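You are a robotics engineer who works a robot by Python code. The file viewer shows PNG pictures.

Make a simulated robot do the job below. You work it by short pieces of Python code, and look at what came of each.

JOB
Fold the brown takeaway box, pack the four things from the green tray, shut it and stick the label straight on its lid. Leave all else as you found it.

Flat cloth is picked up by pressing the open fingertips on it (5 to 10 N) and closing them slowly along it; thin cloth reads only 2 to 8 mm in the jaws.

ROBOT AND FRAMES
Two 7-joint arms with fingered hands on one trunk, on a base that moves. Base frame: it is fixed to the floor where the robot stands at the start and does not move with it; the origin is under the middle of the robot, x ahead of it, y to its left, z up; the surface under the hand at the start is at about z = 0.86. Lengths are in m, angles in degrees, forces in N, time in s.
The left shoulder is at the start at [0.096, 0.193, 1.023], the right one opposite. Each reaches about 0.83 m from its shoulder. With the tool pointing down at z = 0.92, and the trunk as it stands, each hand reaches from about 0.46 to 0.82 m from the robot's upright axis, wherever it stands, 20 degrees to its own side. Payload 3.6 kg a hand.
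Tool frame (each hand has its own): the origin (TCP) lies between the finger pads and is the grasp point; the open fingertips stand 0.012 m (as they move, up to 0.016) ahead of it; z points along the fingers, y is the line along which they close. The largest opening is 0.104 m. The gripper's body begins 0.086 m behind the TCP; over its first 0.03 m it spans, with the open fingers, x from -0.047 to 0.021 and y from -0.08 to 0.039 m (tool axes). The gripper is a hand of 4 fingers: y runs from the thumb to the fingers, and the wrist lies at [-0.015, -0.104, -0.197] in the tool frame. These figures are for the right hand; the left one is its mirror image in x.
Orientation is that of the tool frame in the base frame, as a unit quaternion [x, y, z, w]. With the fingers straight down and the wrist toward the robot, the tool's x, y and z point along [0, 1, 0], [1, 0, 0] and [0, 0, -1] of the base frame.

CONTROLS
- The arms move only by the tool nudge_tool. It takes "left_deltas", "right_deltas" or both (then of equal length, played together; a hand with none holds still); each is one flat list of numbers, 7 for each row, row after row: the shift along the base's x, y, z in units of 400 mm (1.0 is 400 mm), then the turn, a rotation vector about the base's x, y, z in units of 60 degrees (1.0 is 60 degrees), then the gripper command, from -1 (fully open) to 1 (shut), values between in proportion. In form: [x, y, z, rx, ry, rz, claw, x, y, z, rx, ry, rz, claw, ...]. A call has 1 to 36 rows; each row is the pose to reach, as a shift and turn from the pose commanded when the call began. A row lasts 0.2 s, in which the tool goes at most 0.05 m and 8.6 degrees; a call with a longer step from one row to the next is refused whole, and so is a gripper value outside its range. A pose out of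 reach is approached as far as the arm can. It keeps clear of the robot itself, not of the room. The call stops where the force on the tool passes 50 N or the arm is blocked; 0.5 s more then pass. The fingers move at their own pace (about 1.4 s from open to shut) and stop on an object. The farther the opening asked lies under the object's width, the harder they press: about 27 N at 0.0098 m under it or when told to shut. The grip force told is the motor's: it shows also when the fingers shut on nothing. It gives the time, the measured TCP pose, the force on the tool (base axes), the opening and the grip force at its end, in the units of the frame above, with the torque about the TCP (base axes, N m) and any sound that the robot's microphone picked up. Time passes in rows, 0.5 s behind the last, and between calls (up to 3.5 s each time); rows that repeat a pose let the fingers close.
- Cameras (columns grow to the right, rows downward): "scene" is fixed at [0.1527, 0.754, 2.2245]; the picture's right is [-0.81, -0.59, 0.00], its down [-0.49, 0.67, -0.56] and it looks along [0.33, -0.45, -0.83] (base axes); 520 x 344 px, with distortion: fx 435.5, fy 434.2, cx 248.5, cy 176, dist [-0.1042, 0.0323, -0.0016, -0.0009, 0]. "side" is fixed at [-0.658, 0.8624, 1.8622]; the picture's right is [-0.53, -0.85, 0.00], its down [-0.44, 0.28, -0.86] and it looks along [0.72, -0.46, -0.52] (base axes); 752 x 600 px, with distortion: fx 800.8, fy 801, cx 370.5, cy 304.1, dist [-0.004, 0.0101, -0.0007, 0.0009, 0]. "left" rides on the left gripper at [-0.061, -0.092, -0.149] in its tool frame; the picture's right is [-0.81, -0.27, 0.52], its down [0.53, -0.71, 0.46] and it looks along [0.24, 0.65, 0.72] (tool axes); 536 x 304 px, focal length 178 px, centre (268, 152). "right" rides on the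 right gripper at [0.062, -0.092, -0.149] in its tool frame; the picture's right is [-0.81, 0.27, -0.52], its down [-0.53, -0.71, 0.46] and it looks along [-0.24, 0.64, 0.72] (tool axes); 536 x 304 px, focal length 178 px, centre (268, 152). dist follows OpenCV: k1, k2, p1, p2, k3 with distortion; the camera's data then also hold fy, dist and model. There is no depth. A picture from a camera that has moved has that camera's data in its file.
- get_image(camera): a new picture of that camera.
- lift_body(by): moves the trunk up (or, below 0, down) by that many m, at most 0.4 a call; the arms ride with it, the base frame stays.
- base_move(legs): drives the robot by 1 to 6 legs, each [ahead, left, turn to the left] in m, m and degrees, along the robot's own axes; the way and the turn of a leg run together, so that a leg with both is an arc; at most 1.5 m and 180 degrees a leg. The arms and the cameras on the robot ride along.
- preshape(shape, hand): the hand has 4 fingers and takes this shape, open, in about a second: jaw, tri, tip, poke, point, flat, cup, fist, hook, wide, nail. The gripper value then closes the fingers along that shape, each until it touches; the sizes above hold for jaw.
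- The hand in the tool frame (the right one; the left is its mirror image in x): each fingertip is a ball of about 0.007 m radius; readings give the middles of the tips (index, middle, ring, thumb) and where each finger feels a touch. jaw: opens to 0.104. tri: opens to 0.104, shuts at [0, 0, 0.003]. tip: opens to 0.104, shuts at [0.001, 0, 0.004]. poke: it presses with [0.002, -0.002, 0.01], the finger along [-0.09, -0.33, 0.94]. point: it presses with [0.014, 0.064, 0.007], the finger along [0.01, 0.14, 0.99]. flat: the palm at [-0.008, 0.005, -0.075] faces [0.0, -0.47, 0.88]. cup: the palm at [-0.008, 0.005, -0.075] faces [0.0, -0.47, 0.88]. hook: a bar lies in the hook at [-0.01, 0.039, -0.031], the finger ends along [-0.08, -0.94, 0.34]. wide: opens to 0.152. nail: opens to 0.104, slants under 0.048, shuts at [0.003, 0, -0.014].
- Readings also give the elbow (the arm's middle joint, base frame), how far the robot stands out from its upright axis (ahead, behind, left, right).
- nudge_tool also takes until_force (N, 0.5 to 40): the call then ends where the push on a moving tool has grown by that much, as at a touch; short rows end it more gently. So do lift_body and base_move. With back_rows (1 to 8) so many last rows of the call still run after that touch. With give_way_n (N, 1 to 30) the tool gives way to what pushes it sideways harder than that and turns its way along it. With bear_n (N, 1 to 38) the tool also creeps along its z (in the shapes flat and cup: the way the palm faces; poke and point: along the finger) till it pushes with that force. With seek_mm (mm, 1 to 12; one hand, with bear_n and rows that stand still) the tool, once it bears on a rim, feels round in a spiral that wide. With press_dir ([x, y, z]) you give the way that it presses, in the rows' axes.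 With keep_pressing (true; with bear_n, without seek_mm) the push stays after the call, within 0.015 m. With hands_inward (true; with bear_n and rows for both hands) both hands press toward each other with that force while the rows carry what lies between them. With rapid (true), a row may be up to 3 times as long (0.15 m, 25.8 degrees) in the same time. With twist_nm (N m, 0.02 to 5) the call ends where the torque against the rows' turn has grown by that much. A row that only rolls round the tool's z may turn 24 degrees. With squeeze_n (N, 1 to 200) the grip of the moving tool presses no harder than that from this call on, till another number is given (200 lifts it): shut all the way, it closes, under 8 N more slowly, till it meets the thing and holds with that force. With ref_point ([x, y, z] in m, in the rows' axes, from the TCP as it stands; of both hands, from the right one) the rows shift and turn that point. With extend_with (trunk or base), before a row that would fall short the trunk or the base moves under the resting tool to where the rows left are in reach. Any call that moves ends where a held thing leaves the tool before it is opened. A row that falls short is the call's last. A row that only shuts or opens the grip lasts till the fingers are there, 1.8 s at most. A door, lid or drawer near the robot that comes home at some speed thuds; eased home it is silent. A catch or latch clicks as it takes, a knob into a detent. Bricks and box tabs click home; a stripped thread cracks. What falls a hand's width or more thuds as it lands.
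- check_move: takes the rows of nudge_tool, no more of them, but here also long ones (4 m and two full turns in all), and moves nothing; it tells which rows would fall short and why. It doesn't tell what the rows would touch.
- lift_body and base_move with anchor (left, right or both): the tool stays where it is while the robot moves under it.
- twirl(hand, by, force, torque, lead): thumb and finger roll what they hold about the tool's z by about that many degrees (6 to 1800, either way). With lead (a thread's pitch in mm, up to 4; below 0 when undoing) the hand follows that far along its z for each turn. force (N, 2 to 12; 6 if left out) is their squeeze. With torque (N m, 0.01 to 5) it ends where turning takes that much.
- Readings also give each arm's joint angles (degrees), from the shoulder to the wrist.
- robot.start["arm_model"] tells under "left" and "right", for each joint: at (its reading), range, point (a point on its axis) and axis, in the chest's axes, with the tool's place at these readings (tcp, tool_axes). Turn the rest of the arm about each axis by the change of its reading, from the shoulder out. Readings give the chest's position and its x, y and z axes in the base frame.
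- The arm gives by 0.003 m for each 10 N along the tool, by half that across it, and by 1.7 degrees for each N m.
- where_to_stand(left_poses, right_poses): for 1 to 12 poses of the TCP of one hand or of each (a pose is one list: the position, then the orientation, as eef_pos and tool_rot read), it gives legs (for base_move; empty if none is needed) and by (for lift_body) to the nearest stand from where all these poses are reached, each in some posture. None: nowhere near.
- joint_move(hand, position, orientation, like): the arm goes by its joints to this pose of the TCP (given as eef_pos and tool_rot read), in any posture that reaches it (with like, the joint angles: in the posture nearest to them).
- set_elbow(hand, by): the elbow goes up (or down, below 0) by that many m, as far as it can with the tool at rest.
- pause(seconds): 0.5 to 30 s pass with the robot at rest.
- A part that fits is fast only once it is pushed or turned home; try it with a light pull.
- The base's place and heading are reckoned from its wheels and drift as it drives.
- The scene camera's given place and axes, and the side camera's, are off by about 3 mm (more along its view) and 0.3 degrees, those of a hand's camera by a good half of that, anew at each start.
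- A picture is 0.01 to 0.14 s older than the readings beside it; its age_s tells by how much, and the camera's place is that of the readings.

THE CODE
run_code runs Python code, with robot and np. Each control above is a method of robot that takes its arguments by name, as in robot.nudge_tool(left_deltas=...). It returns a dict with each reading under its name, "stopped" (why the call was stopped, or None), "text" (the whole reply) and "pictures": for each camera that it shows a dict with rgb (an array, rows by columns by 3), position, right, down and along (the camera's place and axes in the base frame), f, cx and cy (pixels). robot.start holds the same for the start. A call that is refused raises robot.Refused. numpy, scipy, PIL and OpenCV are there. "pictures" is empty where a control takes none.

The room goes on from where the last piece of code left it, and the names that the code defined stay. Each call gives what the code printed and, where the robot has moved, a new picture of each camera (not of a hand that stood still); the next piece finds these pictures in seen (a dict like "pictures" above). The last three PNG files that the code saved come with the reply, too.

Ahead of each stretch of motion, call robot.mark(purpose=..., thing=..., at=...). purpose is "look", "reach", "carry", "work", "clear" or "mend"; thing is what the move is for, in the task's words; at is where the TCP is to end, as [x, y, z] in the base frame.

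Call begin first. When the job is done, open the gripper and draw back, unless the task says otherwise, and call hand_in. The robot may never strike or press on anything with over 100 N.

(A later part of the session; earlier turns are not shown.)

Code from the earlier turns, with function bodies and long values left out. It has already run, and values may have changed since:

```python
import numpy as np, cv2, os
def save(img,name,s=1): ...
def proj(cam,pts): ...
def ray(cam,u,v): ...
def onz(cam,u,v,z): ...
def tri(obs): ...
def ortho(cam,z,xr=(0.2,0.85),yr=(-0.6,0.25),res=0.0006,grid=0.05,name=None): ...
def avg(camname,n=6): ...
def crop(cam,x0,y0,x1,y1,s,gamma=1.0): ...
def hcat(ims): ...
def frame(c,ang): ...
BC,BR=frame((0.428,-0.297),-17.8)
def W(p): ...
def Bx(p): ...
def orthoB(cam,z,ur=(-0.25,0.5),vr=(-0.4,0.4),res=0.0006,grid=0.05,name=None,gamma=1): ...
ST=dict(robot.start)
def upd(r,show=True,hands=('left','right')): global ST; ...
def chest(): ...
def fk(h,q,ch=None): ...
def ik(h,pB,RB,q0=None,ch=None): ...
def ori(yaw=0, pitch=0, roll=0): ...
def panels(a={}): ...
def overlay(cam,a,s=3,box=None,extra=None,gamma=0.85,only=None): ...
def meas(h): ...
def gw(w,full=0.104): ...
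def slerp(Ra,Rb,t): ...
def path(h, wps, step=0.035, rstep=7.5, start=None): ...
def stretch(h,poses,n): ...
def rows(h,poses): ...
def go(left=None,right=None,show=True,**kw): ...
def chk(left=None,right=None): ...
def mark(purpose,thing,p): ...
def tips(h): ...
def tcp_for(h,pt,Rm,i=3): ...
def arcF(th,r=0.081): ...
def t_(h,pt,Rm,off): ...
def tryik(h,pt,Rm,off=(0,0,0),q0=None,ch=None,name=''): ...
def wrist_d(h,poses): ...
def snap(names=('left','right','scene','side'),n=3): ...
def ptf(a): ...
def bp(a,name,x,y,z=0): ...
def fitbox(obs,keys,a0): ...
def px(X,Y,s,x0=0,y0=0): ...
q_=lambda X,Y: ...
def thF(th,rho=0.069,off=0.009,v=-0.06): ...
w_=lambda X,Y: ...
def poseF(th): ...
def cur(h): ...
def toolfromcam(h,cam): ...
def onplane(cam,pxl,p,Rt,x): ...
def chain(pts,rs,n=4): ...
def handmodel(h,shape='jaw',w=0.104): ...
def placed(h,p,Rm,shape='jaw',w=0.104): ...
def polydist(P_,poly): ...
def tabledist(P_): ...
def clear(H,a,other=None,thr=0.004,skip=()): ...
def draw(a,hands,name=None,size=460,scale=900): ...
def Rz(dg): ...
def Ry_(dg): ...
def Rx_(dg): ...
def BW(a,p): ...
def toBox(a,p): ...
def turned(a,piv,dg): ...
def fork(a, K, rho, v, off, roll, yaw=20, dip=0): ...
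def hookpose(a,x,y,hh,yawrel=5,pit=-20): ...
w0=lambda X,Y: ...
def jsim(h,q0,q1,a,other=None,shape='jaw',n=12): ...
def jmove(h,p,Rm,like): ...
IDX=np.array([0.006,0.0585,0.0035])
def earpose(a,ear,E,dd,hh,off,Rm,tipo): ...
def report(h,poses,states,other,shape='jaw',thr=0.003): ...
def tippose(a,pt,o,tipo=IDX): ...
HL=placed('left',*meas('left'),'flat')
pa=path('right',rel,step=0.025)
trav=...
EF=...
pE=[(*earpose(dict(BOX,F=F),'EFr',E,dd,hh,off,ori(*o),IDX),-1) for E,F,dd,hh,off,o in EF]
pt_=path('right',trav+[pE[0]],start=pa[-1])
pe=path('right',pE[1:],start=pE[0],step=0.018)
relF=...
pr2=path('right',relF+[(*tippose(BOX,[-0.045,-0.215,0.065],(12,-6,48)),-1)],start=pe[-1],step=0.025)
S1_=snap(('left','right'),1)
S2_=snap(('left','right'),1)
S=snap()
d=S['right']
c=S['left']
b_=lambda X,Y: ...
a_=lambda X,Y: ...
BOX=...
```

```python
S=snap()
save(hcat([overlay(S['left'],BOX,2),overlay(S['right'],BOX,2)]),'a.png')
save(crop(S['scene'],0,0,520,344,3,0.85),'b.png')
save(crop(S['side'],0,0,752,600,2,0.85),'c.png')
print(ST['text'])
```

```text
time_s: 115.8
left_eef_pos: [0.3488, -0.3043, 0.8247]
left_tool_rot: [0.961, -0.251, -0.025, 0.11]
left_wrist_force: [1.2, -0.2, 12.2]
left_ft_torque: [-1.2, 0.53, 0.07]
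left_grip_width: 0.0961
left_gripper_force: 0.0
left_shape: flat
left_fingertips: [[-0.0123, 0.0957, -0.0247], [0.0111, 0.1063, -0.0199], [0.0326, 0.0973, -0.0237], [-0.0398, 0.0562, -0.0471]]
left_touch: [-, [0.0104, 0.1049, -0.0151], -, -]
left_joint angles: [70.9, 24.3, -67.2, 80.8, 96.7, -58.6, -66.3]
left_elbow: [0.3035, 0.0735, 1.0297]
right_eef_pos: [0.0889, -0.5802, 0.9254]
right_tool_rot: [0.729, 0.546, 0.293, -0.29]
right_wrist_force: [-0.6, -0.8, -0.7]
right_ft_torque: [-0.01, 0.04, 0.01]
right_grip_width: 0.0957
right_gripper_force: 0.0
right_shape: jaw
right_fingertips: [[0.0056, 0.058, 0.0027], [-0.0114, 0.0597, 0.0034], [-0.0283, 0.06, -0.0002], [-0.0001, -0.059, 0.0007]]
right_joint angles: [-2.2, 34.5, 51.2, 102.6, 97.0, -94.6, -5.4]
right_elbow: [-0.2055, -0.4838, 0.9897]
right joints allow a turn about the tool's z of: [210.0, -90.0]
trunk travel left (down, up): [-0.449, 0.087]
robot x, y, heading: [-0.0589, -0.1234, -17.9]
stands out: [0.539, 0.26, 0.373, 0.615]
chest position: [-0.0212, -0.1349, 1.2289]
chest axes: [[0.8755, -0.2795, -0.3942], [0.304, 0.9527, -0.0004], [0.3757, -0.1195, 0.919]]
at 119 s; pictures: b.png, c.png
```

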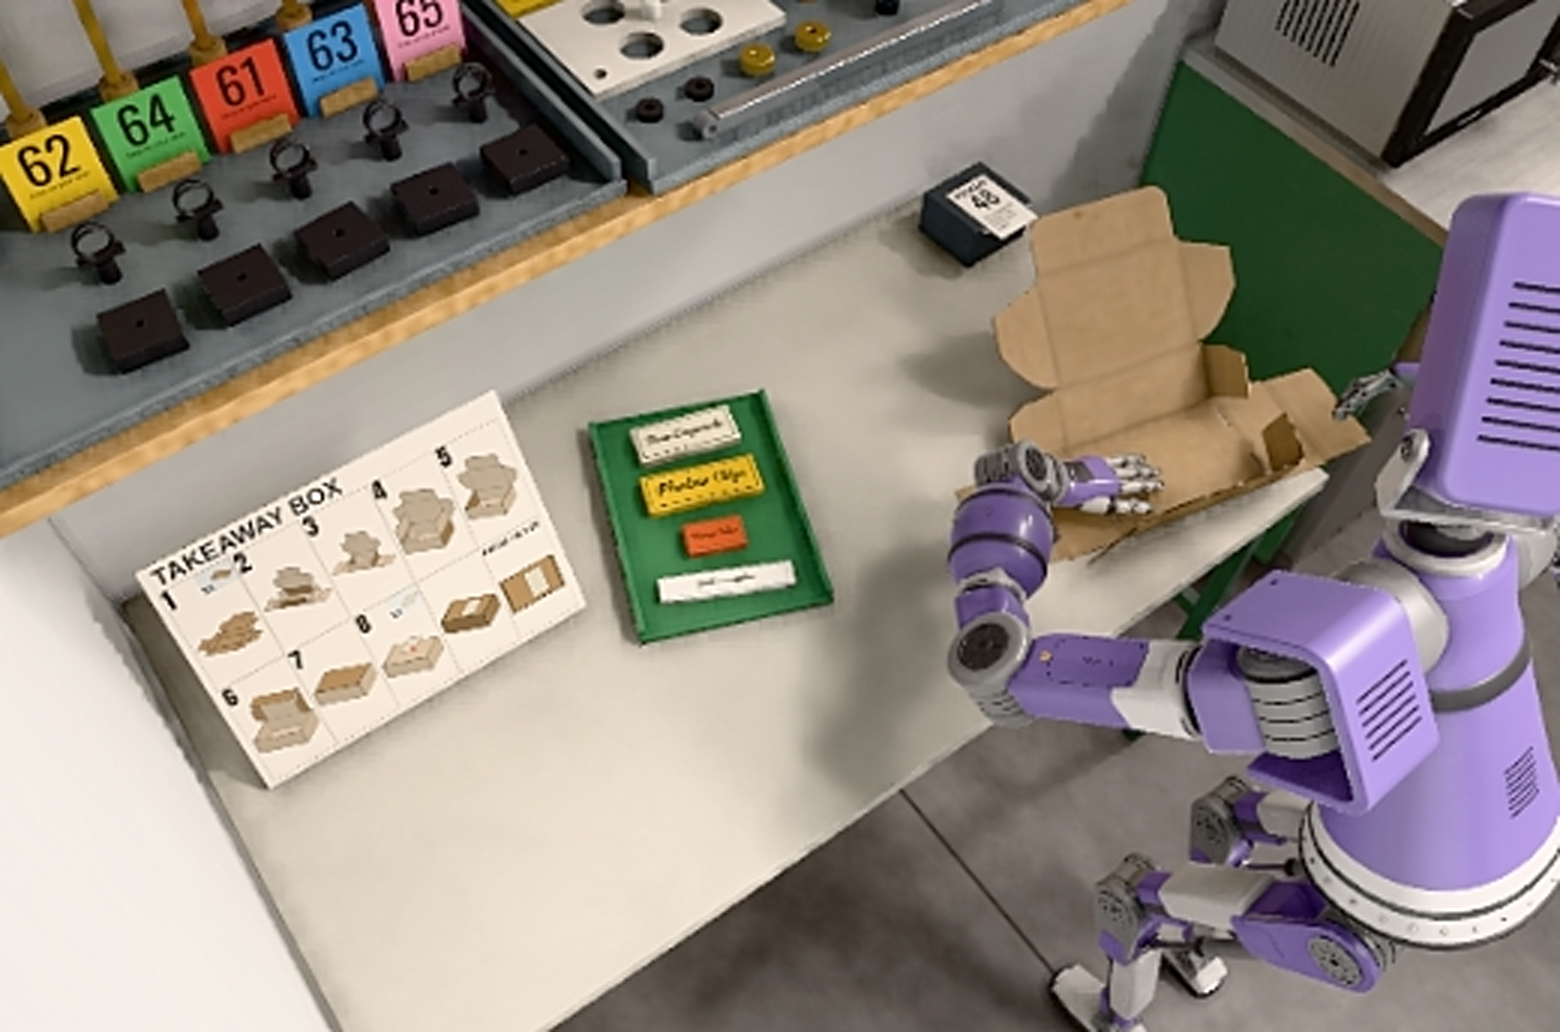

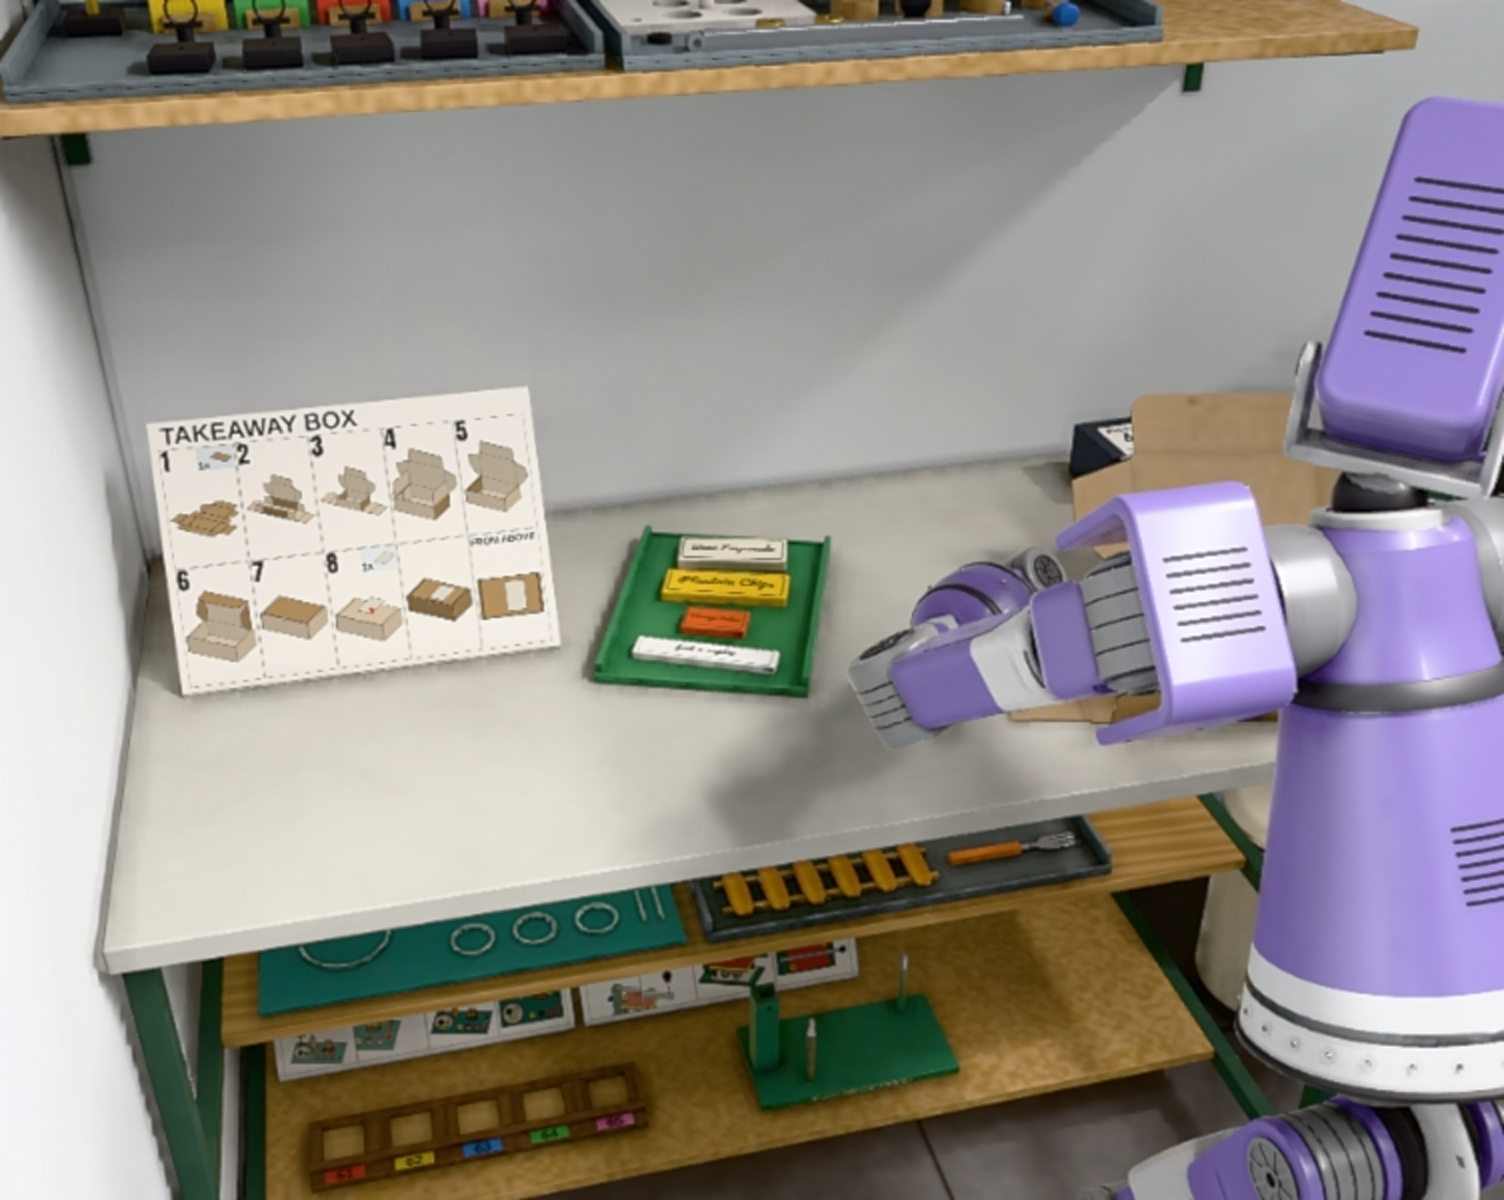

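View a.png

```text
The path a.png is not an absolute path, it should start with `/`. Maybe you meant /a.png?
```

```python
save(overlay(S['left'],BOX,2.5),'a.png')
save(overlay(S['right'],BOX,2.5),'b.png')
import os;print(os.getcwd())
```

```text
/workdir/runs/start0
at 119 s; pictures: a.png, b.png
```

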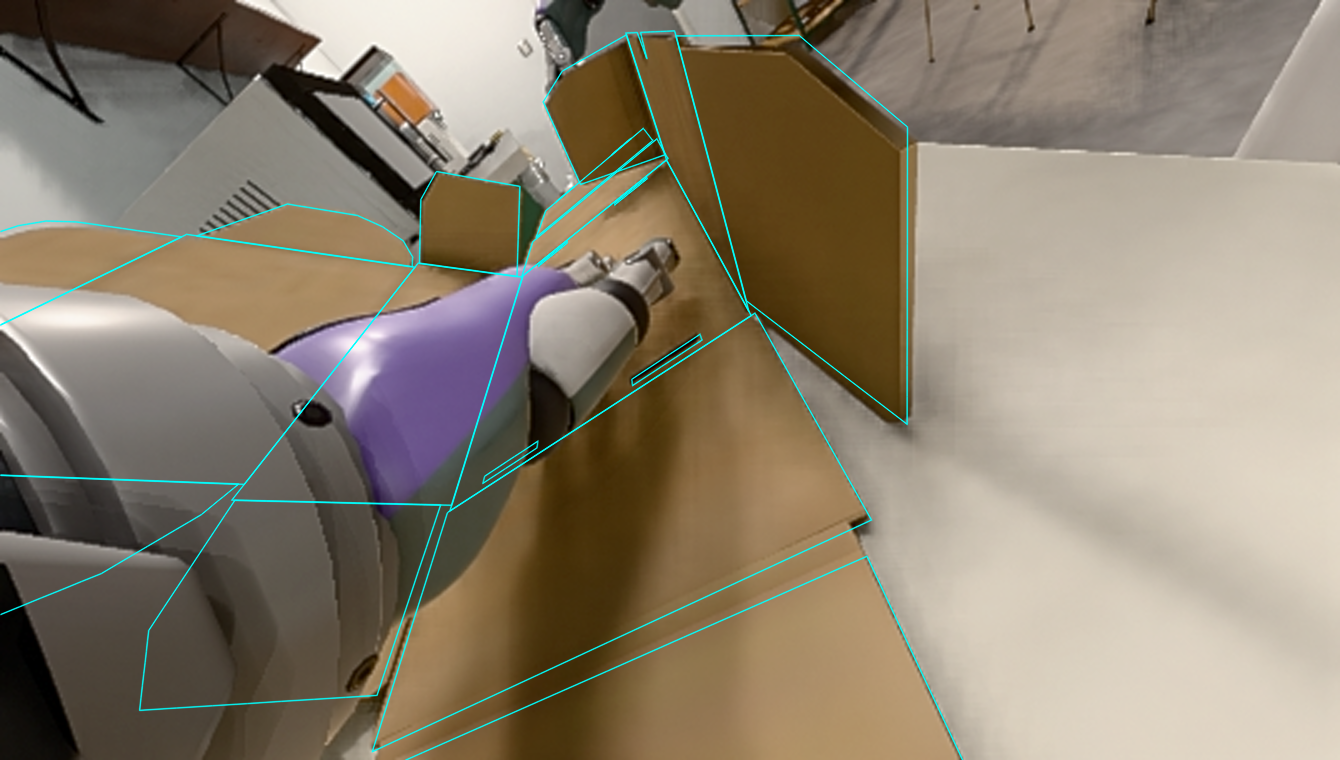

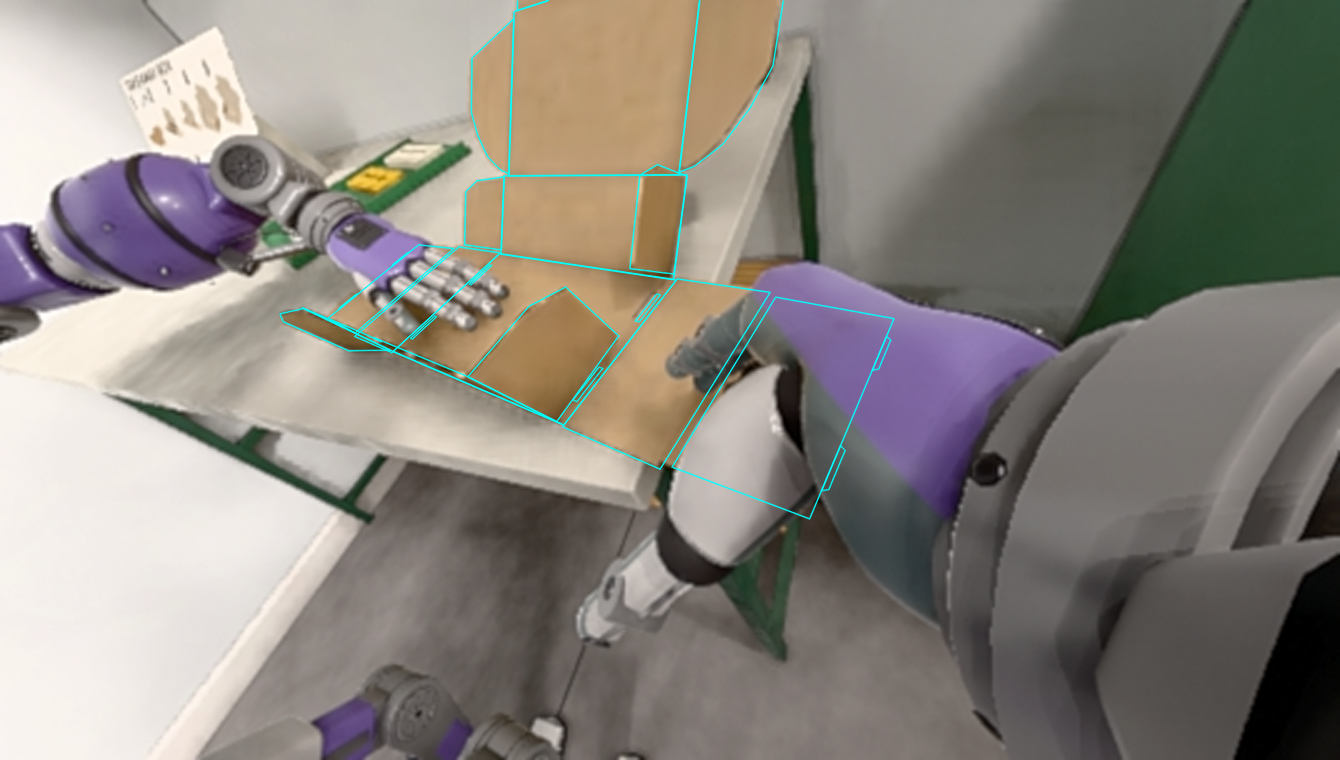

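```python
RING=np.array([-0.028,0.056,-0.006])
HL=placed('left',*meas('left'),'flat')
def topedge(a,K,o,d=0.036,off=0.007,ear='EKr'):
    aa=dict(a,K=K);Rm=Rz(a['yaw'])@ori(*o)
    pt=bp(aa,ear,0.1535+off,-(0.118+d));return pt-Rm@RING,Rm
for o in ((0,0,80),(-15,0,80),(-25,0,78),(-15,0,70)):
    print(o)
    q=None
    for K in (47,70,91):
        p,Rm=topedge(BOX,K,o)
        q=tryik('right',p,Rm,q0=q,name=str(K))
        print('    ',toBox(BOX,p).round(3),wrist_d('right',[(p,Rm,0)]),clear(placed('right',p,Rm),dict(BOX,K=K),HL,thr=0.008))
```

```text
(0, 0, 80)
47 [ 19.  22.  33.  99.  97. -70.  14.] err 0.0 elbow [-0.46 -0.31  0.94] wrist [-0.21 -0.45  0.99]
     [ 0.052 -0.113  0.112] [0.436] ['ring-EKr -3']
70 [ 11.  22.  35. 106. 100. -68.  16.] err 0.0 elbow [-0.49 -0.31  0.94] wrist [-0.24 -0.44  1.  ]
     [ 0.016 -0.113  0.118] [0.408] ['ring-EKr -3']
91 [  5.  20.  37. 110. 103. -67.  13.] err 0.0 elbow [-0.53 -0.3   0.94] wrist [-0.27 -0.43  0.99]
     [-0.016 -0.113  0.11 ] [0.392] ['ring-EKr -2']
(-15, 0, 80)
47 [ 14.  12.  34. 112.  82. -58.  24.] err 0.0 elbow [-0.48 -0.26  0.92] wrist [-0.24 -0.39  0.99]
     [ 0.056 -0.099  0.112] [0.385] ['mid-EKr 8', 'ring-EKr -4']
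70 [  5.  13.  34. 119.  86. -54.  25.] err 0.0 elbow [-0.53 -0.26  0.93] wrist [-0.27 -0.38  1.  ]
     [ 0.021 -0.099  0.118] [0.358] ['ring-EKr -3']
91 [ -2.  13.  35. 122.  91. -51.  21.] err 0.0 elbow [-0.57 -0.26  0.94] wrist [-0.31 -0.38  0.99]
     [-0.012 -0.099  0.11 ] [0.343] ['ring-EKr -2']
(-25, 0, 78)
47 [ 12.   6.  32. 120.  67. -51.  32.] err 0.0 elbow [-0.49 -0.22  0.91] wrist [-0.25 -0.35  1.  ]
     [ 0.062 -0.09   0.112] [0.352] ['mid-EKr 7', 'ring-EKr -4']
70 [  2.  10.  30. 126.  70. -44.  36.] err 0.0 elbow [-0.55 -0.25  0.93] wrist [-0.28 -0.34  1.  ]
     [ 0.026 -0.09   0.117] [0.324] ['ring-EKr -3']
91 [ -7.  12.  29. 129.  75. -37.  34.] err 0.0 elbow [-0.59 -0.26  0.95] wrist [-0.32 -0.33  1.  ]
     [-0.006 -0.09   0.11 ] [0.31] ['ring-EKr -3']
(-15, 0, 70)
47 [ 15.  13.  33. 117.  71. -62.  30.] err 0.0 elbow [-0.48 -0.26  0.92] wrist [-0.23 -0.38  1.02]
     [ 0.058 -0.095  0.11 ] [0.364] ['ring-EKr -3']
70 [  6.  15.  34. 124.  74. -58.  32.] err 0.0 elbow [-0.52 -0.27  0.93] wrist [-0.27 -0.37  1.03]
     [ 0.022 -0.095  0.115] [0.336] ['ring-EKr -3']
91 [ -2.  15.  34. 127.  78. -54.  30.] err 0.0 elbow [-0.56 -0.27  0.94] wrist [-0.3  -0.37  1.02]
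     [-0.011 -0.095  0.108] [0.319] ['ring-EKr -3']
at 119 s; pictures: none, as the robot has not moved
```

```python
RING=np.array([-0.028,0.0535,-0.011])
o=(4,0,80)
pre=topedge(BOX,44,o,off=0.022)
p0,R0_=cur('right')
mid=(BW(BOX,[-0.02,-0.19,0.125]),slerp(R0_,pre[1],0.7))
P1=path('right',[(mid[0],mid[1],-1),(pre[0],pre[1],-1)],step=0.03)
P2=[(*topedge(BOX,K,o,off=0.0095),-1) for K in np.arange(47,91.1,4)]
for (p,Rm,g) in P1: print(toBox(BOX,p).round(3),clear(placed('right',p,Rm),BOX,HL,thr=0.008))
r=chk(right=P1+P2)
if 'every row' in r['text']:
    mark('reach','back wall of the box',pre[0]);go(right=P1)
    mark('work','back wall of the box',P2[-1][0]);r=go(right=P2+[P2[-1]]*2,until_force=9)
    print(r['left_wrist_force'],r['right_touch'])
    S=snap(n=1)
    save(overlay(S['left'],dict(BOX,K=90),2.5),'a.png');save(overlay(S['right'],dict(BOX,K=90),2.5),'b.png')
```

```text
[-0.076 -0.23   0.081] []
[-0.057 -0.217  0.096] []
[-0.039 -0.203  0.11 ] []
[-0.02  -0.19   0.125] []
[ 0.002 -0.17   0.124] []
[ 0.024 -0.151  0.122] []
[ 0.046 -0.131  0.121] ['ring-EKr 3']
[ 0.069 -0.112  0.12 ] []
every row is in reach
right fingertips at the last pose, as now bent (base frame): [[0.278, -0.53, 0.975], [0.278, -0.534, 0.958], [0.276, -0.539, 0.942], [0.172, -0.481, 0.973]]
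t 122.8 stopped: None
  right B [-0.0464 -0.2838  0.9792] y [ 0.99 -0.14 -0.04] z [ 0.14  0.98 -0.17] F_B [-0.2  0.3  0.2] w 0.0956 gf 0.0 q [24.8, 25.5, 30.5, 92.6, 97.5, -75.3, 15.6]
  > left_touch: [-, [0.0116, 0.1054, -0.0147], -, -]
  > right joints allow a turn about the tool's z of: [140.0, -80.0]
t 127.0 stopped: None
  right B [-0.129  -0.2631  0.9722] y [ 0.99 -0.15 -0.03] z [ 0.14  0.97 -0.17] F_B [ 0.2 -0.8  3.1] w 0.0956 gf 0.0 q [9.6, 19.6, 38.2, 107.5, 100.7, -76.3, 15.5]
  > left_mean force: [1.38, 1.14, 12.59]
  > left_touch: [-, [0.0108, 0.1053, -0.0151], -, -]
  > right_mean force: [-0.23, 0.26, 1.99]
  > right_touch: [-, -, [-0.0336, 0.0614, -0.0167], -]
  > right joints allow a turn about the tool's z of: [190.0, -110.0]
[2.1, 2.0, 12.4] [None, None, [-0.0336, 0.0614, -0.0167], None]
at 127 s; pictures: scene, right, side, a.png, b.png
```

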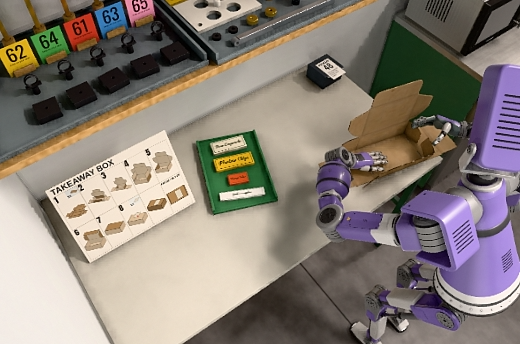

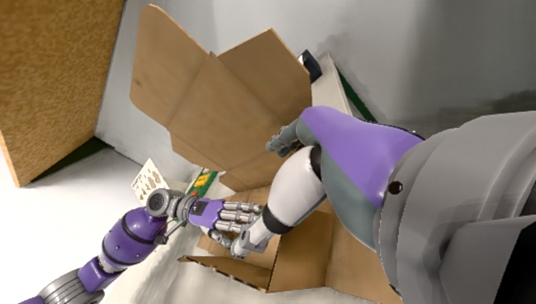

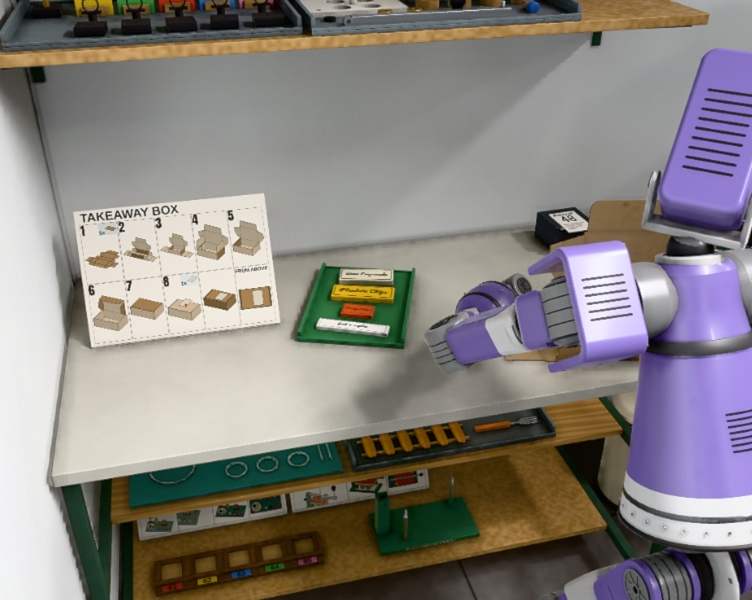

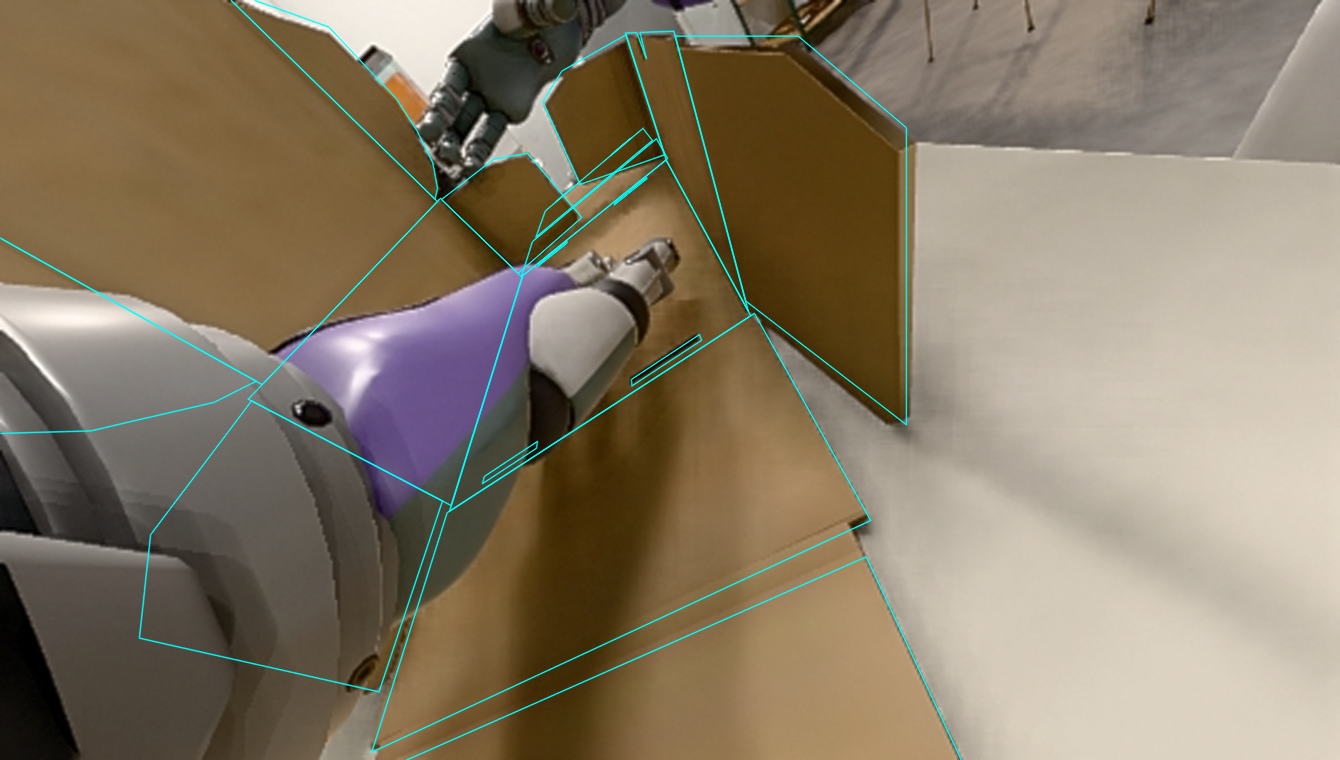

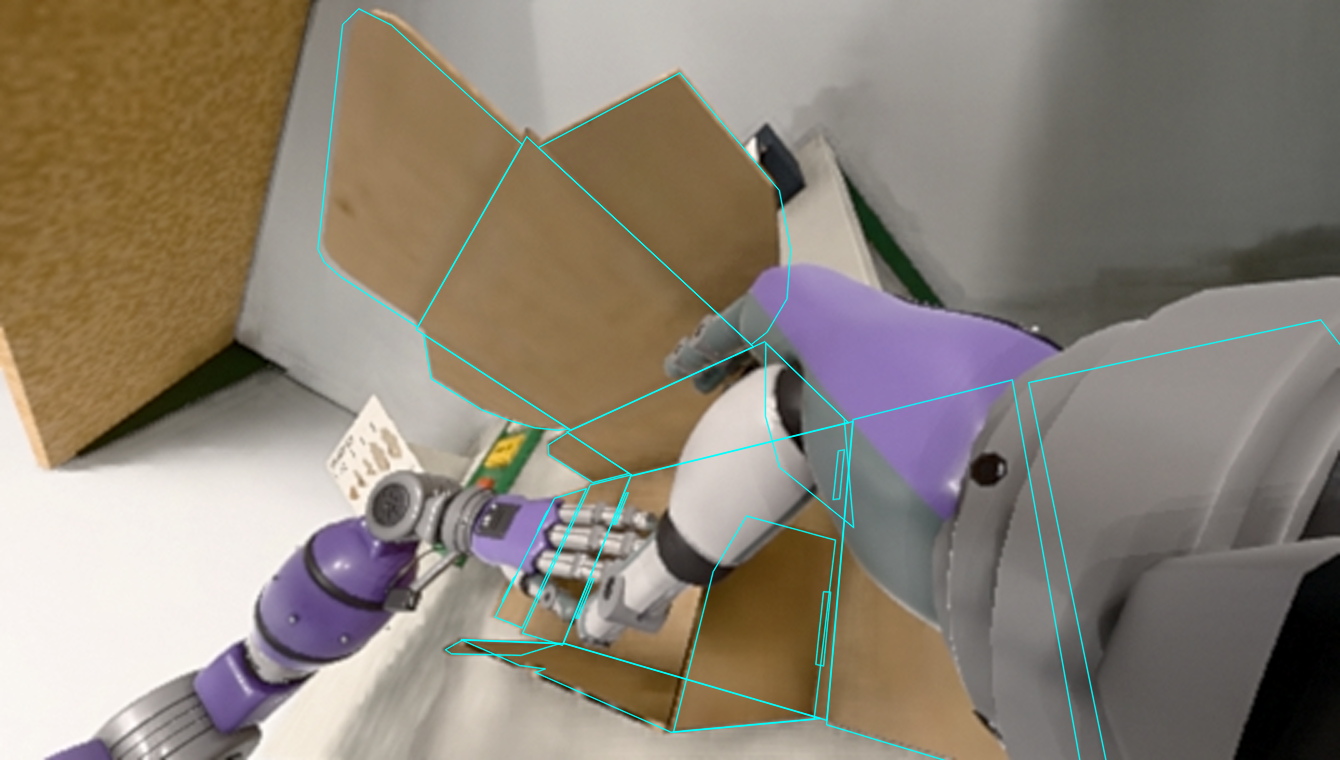

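```python
for i in range(3):
    r=upd(robot.pause(seconds=2),show=False)
    print(r['time_s'],(np.array(r['right_mean force'])@BR@Rz(BOX['yaw'])).round(2),r['right_touch'],(np.array(r['left_mean force'])@BR@Rz(BOX['yaw'])).round(2))
```

```text
131.2 [-0.71 -0.43  2.04] [None, None, [-0.0339, 0.0609, -0.0155], None] [ 0.78  1.65 12.78]
133.2 [-0.55  0.03  2.12] [None, None, [-0.0338, 0.0614, -0.0155], None] [ 0.78  1.58 12.8 ]
135.2 [-0.69  0.03  2.33] [None, None, [-0.0342, 0.0603, -0.016], None] [ 0.67  1.51 12.57]
at 135 s; pictures: scene, side
```

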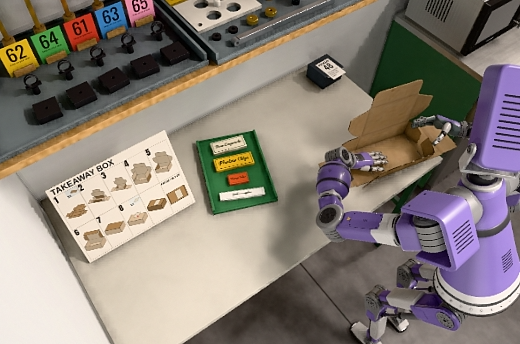

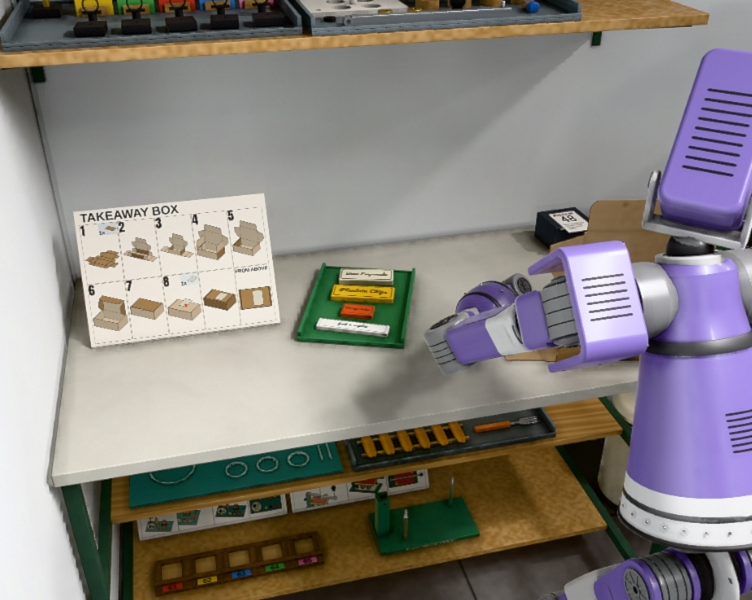

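```python
def thumb_off(w): 
    t=1-w/0.104;return np.array([0,-0.0595,0.002])*(1-t)+np.array([0,-0.008,0.003])*t
def idx_off(w): 
    t=1-w/0.104;return np.array([0.006,0.0585,0.0035])*(1-t)+np.array([0.006,0.007,0.004])*t
def flap_pt(al,r,u,off=0.0085,side=-1):
    c,s=np.cos(np.radians(al)),np.sin(np.radians(al))
    return np.array([u,side*(0.121+r*c+off*s),r*s-off*c])
def thumbpose(a,pt,o,w):
    Rm=Rz(a['yaw'])@(ori(*o) if len(o)==3 and np.ndim(o)==1 else o);return BW(a,pt)-Rm@thumb_off(w),Rm,gw(w)
print(gw(0.104),gw(0.045),gw(0))
A0=dict(BOX,K=68)
for o in ((0,0,80),(-15,0,80),(-30,0,80),(-15,0,70),(-30,0,70)):
    print(o);q=None
    for al,r,off in ((0,0.185,0.016),(0,0.14,0.016),(30,0.115,0.009),(60,0.085,0.009),(90,0.068,0.009)):
        p,Rm,g=thumbpose(A0,flap_pt(al,r,-0.01,off),o,0.03)
        q=tryik('right',p,Rm,q0=q,name=str(al))
        print('    ',wrist_d('right',[(p,Rm,0)]),clear(placed('right',p,Rm,'jaw',0.03),dict(A0,Or=al),HL,thr=0.002))
```

```text
-1.0 0.13461538461538458 1.0
(0, 0, 80)
0 [ 38.  45.  33.  17. 106. -98. -37.] err 0.0 elbow [-0.38 -0.41  1.02] wrist [-0.29 -0.63  0.86]
     [0.602] []
0 [ 23.  35.  35.  48. 112. -88. -24.] err 0.0 elbow [-0.44 -0.37  0.98] wrist [-0.28 -0.59  0.86]
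     [0.573] ['idx-Nr -5', 'thumb-Nr -1']
30 [ 13.  32.  39.  75. 113. -80.  -7.] err 0.0 elbow [-0.48 -0.35  0.96] wrist [-0.27 -0.55  0.93]
     [0.511] ['idx-Nr -6', 'thumb-Nr 1']
60 [ 10.  27.  37.  90. 109. -73.   1.] err 0.0 elbow [-0.5  -0.33  0.95] wrist [-0.26 -0.5   0.95]
     [0.467] ['idx-Or -1', 'idx-Nr -4', 'thumb-Or 1', 'thumb-Nr 1']
90 [ 10.  23.  34.  96. 106. -68.   4.] err 0.0 elbow [-0.5  -0.31  0.94] wrist [-0.25 -0.46  0.95]
     [0.445] ['idx-EKr -8', 'idx-Or -2', 'mid-EKr -6', 'mid-Or 1', 'ring-EKr -2', 'thumb-EFr 2', 'thumb-Or 0']
(-15, 0, 80)
0 [ 18.  31.  49.  53. 108. -81. -20.] err 0.0 elbow [-0.46 -0.35  0.96] wrist [-0.33 -0.59  0.86]
     [0.563] []
0 [ 14.  24.  48.  67. 107. -76. -15.] err 0.0 elbow [-0.48 -0.32  0.94] wrist [-0.32 -0.55  0.86]
     [0.534] ['idx-Nr -2', 'thumb-Nr -2']
30 [  9.  20.  48.  89. 104. -69.   1.] err 0.0 elbow [-0.51 -0.3   0.94] wrist [-0.31 -0.51  0.93]
     [0.469] ['idx-Nr 0', 'thumb-Nr 0']
60 [  6.  16.  43. 102. 100. -63.   8.] err 0.0 elbow [-0.53 -0.28  0.93] wrist [-0.3  -0.46  0.95]
     [0.425] ['thumb-Or 1', 'thumb-Nr 1']
90 [  4.  14.  37. 107.  97. -57.  10.] err 0.0 elbow [-0.54 -0.27  0.93] wrist [-0.29 -0.42  0.95]
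     [0.403] ['idx-EKr 2', 'thumb-EFr -1', 'thumb-Or 0']
(-30, 0, 80)
0 [ 13.  18.  57.  71. 104. -68. -12.] err 0.0 elbow [-0.5  -0.3   0.93] wrist [-0.36 -0.54  0.86]
     [0.522] []
0 [ 11.  12.  54.  81. 102. -64.  -9.] err 0.0 elbow [-0.51 -0.26  0.92] wrist [-0.35 -0.5   0.86]
     [0.495] ['idx-Nr -0', 'thumb-Nr -4']
30 [  4.  10.  50. 101.  98. -56.   6.] err 0.0 elbow [-0.54 -0.25  0.93] wrist [-0.34 -0.47  0.93]
     [0.427] ['thumb-Nr 0']
60 [ -1.   9.  42. 112.  93. -46.  14.] err 0.0 elbow [-0.57 -0.24  0.93] wrist [-0.33 -0.41  0.95]
     [0.383] ['thumb-Or 1', 'thumb-Nr 1']
90 [ -5.  10.  34. 117.  89. -37.  17.] err 0.0 elbow [-0.58 -0.24  0.94] wrist [-0.32 -0.37  0.95]
     [0.364] ['thumb-EFr -3', 'thumb-Or 0']
(-15, 0, 70)
0 [ 13.  30.  48.  65. 103. -75. -16.] err 0.0 elbow [-0.48 -0.35  0.96] wrist [-0.33 -0.59  0.9 ]
     [0.538] []
0 [ 10.  24.  46.  76. 101. -70. -12.] err 0.0 elbow [-0.5  -0.32  0.95] wrist [-0.32 -0.54  0.9 ]
     [0.508] ['idx-Nr -6', 'thumb-Nr -8']
30 [  5.  23.  46.  96.  98. -65.   4.] err 0.0 elbow [-0.53 -0.32  0.95] wrist [-0.31 -0.51  0.96]
     [0.445] ['idx-Nr 0', 'thumb-Nr 0']
60 [  2.  20.  41. 108.  92. -59.  13.] err 0.0 elbow [-0.54 -0.3   0.95] wrist [-0.3  -0.46  0.98]
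     [0.401] ['thumb-Or 1', 'thumb-Nr 1']
90 [  1.  18.  36. 113.  87. -54.  17.] err 0.0 elbow [-0.55 -0.29  0.94] wrist [-0.29 -0.41  0.98]
     [0.379] ['idx-EKr 1', 'thumb-EFr -1', 'thumb-Or 0']
(-30, 0, 70)
0 [  8.  19.  54.  80.  97. -62.  -7.] err 0.0 elbow [-0.52 -0.3   0.94] wrist [-0.36 -0.54  0.9 ]
     [0.497] []
0 [  6.  14.  50.  89.  94. -57.  -4.] err 0.0 elbow [-0.53 -0.27  0.93] wrist [-0.35 -0.5   0.9 ]
     [0.468] ['idx-Nr -2', 'thumb-Nr -11']
30 [  0.  14.  48. 108.  88. -53.  14.] err 0.0 elbow [-0.56 -0.27  0.94] wrist [-0.34 -0.46  0.96]
     [0.402] ['thumb-Nr -3']
60 [ -3.  12.  41. 118.  79. -46.  25.] err 0.0 elbow [-0.57 -0.26  0.94] wrist [-0.33 -0.41  0.98]
     [0.358] ['thumb-Or 1', 'thumb-Nr 1']
90 [ -5.  12.  34. 123.  71. -40.  31.] err 0.0 elbow [-0.58 -0.26  0.94] wrist [-0.32 -0.37  0.98]
     [0.338] ['thumb-EFr -4', 'thumb-Or 0']
at 135 s; pictures: none, as the robot has not moved
```

```python
def sh(s,h,u=0,side=-1): return np.array([u,side*(0.121-s),h])
def inner_pt(phi,rho,off=0.0085,al=90):
    p=np.radians(phi);H2=np.array([0.006*np.sin(p/2),0.083+0.006*np.cos(p/2)])
    q=H2+rho*np.array([np.sin(p),np.cos(p)])+off*np.array([-np.cos(p),np.sin(p)])
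    d=np.radians(al-90);return np.array([q[0]*np.cos(d)+q[1]*np.sin(d),-q[0]*np.sin(d)+q[1]*np.cos(d)])
def rollpose(a,T,Fi,u=-0.008,side=-1,dyaw=0):
    T=np.array(T);Fi=np.array(Fi);d=Fi-T;w=min(0.104,np.linalg.norm(d)-0.015);pit=np.degrees(np.arctan2(d[1],d[0]))
    Rm=Rz(a['yaw'])@ori(-side*(90+dyaw),pit);return BW(a,sh(*T,u,side))-Rm@thumb_off(max(w,0)),Rm,gw(max(w,0))
RO=[(30,0.062,0.066),(45,0.06,0.066),(70,0.06,0.063),(90,0.06,0.06),(112,0.058,0.056),(135,0.055,0.05),(160,0.055,0.035),(180,0.055,0.028)]
for dy in (0,-15):
  q=np.array([4.,14,37,107,97,-57,10])
  for phi,rho,ht in RO:
    p,Rm,g=rollpose(A0,(-0.0085,ht),inner_pt(phi,rho),dyaw=dy);w=0.104*(1-g)/2
    q=tryik('right',p,Rm,q0=q,name=str(phi))
    print('    w %.3f'%w,wrist_d('right',[(p,Rm,0)]),clear(placed('right',p,Rm,'jaw',w),dict(A0,Or=90,Nr=phi,EFr=90,EKr=90),HL,thr=0.002))
```

```text
30 [  28.   31.   22.   74.  132. -103.  -85.] err 0.0 elbow [-0.41 -0.35  0.96] wrist [-0.16 -0.49  0.95]
    w 0.072 [0.514] ['idx-Nr -1', 'mid-Nr -1', 'ring-Nr -1', 'thumb-Or 0']
45 [ 25.  39.  16.  82. 131. -94. -85.] err 0.0 elbow [-0.42 -0.38  0.98] wrist [-0.15 -0.48  0.99]
    w 0.070 [0.491] ['idx-Nr -1', 'mid-Nr -1', 'ring-Nr -1', 'thumb-Or 0']
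70 [ 22.  47.  11.  93. 122. -85. -79.] err 0.0 elbow [-0.43 -0.41  1.01] wrist [-0.15 -0.46  1.04]
    w 0.069 [0.456] ['idx-Nr -1', 'mid-Nr -1', 'ring-Nr -1', 'thumb-Or 0']
90 [ 23.  54.   5. 100. 115. -79. -73.] err 0.0 elbow [-0.43 -0.43  1.04] wrist [-0.14 -0.43  1.07]
    w 0.066 [0.432] ['idx-Nr -1', 'mid-Nr -1', 'ring-Nr -1', 'thumb-Or 0']
112 [ 27.  61.  -4. 105. 106. -74. -65.] err 0.0 elbow [-0.42 -0.45  1.07] wrist [-0.13 -0.4   1.1 ]
    w 0.057 [0.412] ['idx-Nr -1', 'mid-Nr -1', 'ring-Nr -1', 'thumb-Or 0']
135 [ 34.  65. -14. 108.  98. -73. -57.] err 0.0 elbow [-0.4  -0.45  1.09] wrist [-0.13 -0.37  1.11]
    w 0.044 [0.399] ['idx-Nr -1', 'mid-Nr -1', 'ring-Nr -1', 'thumb-Or 0']
160 [ 35.  67. -18. 107.  98. -71. -59.] err 0.0 elbow [-0.4  -0.46  1.1 ] wrist [-0.13 -0.37  1.09]
    w 0.026 [0.403] ['idx-Nr -1', 'mid-Nr -1', 'ring-Nr -1', 'thumb-Or 0']
180 [ 35.  68. -20. 106.  99. -69. -61.] err 0.0 elbow [-0.41 -0.46  1.1 ] wrist [-0.13 -0.38  1.09]
    w 0.008 [0.408] ['idx-Nr -0', 'mid-Nr -0', 'ring-Nr -0', 'thumb-Or 0']
30 [ 21.  22.  34.  87. 124. -93. -82.] err 0.0 elbow [-0.45 -0.31  0.94] wrist [-0.21 -0.47  0.95]
    w 0.072 [0.475] ['idx-Nr -2', 'thumb-Or 0']
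45 [ 17.  29.  29.  94. 121. -85. -79.] err 0.0 elbow [-0.46 -0.34  0.95] wrist [-0.2  -0.47  0.99]
    w 0.070 [0.452] ['idx-Nr -1', 'mid-Nr 2', 'thumb-Or 0']
70 [ 14.  38.  23. 103. 112. -77. -70.] err 0.0 elbow [-0.47 -0.38  0.98] wrist [-0.19 -0.44  1.04]
    w 0.069 [0.42] ['idx-Nr -1', 'mid-Nr 0', 'ring-Nr 2', 'thumb-Or 0']
90 [ 15.  47.  17. 108. 104. -72. -61.] err 0.0 elbow [-0.46 -0.41  1.01] wrist [-0.18 -0.42  1.07]
    w 0.066 [0.4] ['idx-Nr -1', 'mid-Nr -1', 'ring-Nr -1', 'thumb-Or 0']
112 [ 18.  56.   7. 112.  95. -69. -51.] err 0.0 elbow [-0.44 -0.44  1.05] wrist [-0.16 -0.39  1.1 ]
    w 0.057 [0.386] ['idx-Nr -2', 'mid-Nr -3', 'ring-Nr -5', 'thumb-Or 0']
135 [ 25.  62.  -4. 113.  89. -69. -42.] err 0.0 elbow [-0.42 -0.45  1.07] wrist [-0.15 -0.36  1.11]
    w 0.044 [0.38] ['idx-Nr -1', 'mid-Nr -5', 'ring-Nr -8', 'thumb-Or 0']
160 [ 25.  64.  -7. 112.  89. -66. -43.] err 0.0 elbow [-0.43 -0.46  1.08] wrist [-0.15 -0.36  1.09]
    w 0.026 [0.383] ['idx-Nr -0', 'mid-Nr -5', 'ring-Nr -8', 'thumb-Or 0']
180 [ 23.  66.  -8. 112.  90. -64. -45.] err 0.0 elbow [-0.43 -0.46  1.09] wrist [-0.15 -0.37  1.09]
    w 0.008 [0.386] ['idx-Nr 1', 'mid-EKr 0', 'mid-Nr -4', 'ring-EKr -5', 'ring-Or -2', 'ring-Nr -8', 'thumb-Or 0']
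at 135 s; pictures: none, as the robot has not moved
```

```python
P1=[(*topedge(BOX,K,o_,off=of),-1) for K,of,o_ in ((85,0.0095,(4,0,80)),(79,0.0098,(4,0,80)),(73,0.0105,(4,0,80)),(68,0.013,(3,0,80)),(65,0.021,(2,0,80)))]
oF=(-18,0,82)
pre=thumbpose(A0,[-0.012,-0.312,-0.019],oF,0.03)
w1=thumbpose(A0,[-0.03,-0.20,0.125],(-5,0,80),0.08)
w2=thumbpose(A0,[-0.016,-0.30,0.06],(-15,0,81),0.045)
w3=thumbpose(A0,[-0.012,-0.315,0.02],oF,0.03)
P2=path('right',[w1,w2,w3,pre],step=0.035,start=P1[-1])
for (p,Rm,g) in P2: print(toBox(BOX,p).round(3),clear(placed('right',p,Rm,'jaw',0.104*(1-g)/2),A0,HL,thr=0.008))
r=chk(right=P1+P2)
if 'every row' in r['text']:
    mark('reach','right side flap of the box',pre[0]);r=go(right=P1+P2)
    S=snap(n=1)
    save(overlay(S['left'],A0,2.5),'a.png');save(overlay(S['right'],A0,2.5),'b.png')
```

```text
[ 0.027 -0.142  0.128] []
[ 0.022 -0.174  0.127] []
[ 0.017 -0.206  0.125] []
[ 0.016 -0.232  0.109] []
[ 0.015 -0.258  0.093] []
[ 0.014 -0.284  0.077] []
[ 0.013 -0.31   0.06 ] []
[ 0.011 -0.317  0.04 ] []
[ 0.009 -0.325  0.02 ] []
[ 0.009 -0.323  0.001] []
[ 0.009 -0.322 -0.019] []
every row is in reach
right fingertips at the last pose, as now bent (base frame): [[0.178, -0.741, 0.845], [0.178, -0.743, 0.828], [0.175, -0.747, 0.811], [0.099, -0.656, 0.843]]
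t 141.0 stopped: None
  right B [-0.1536 -0.4729  0.8393] y [ 0.86 -0.51 -0.04] z [ 0.5   0.86 -0.13] F_B [-0.7 -1.2  0.9] w 0.0294 gf 0.1 q [18.8, 29.0, 53.1, 51.9, 106.0, -82.8, -17.9]
  > left_touch: [-, [0.0105, 0.1051, -0.0149], -, -]
  > right joints allow a turn about the tool's z of: [120.0, -20.0]
at 141 s; pictures: scene, right, side, a.png, b.png
```

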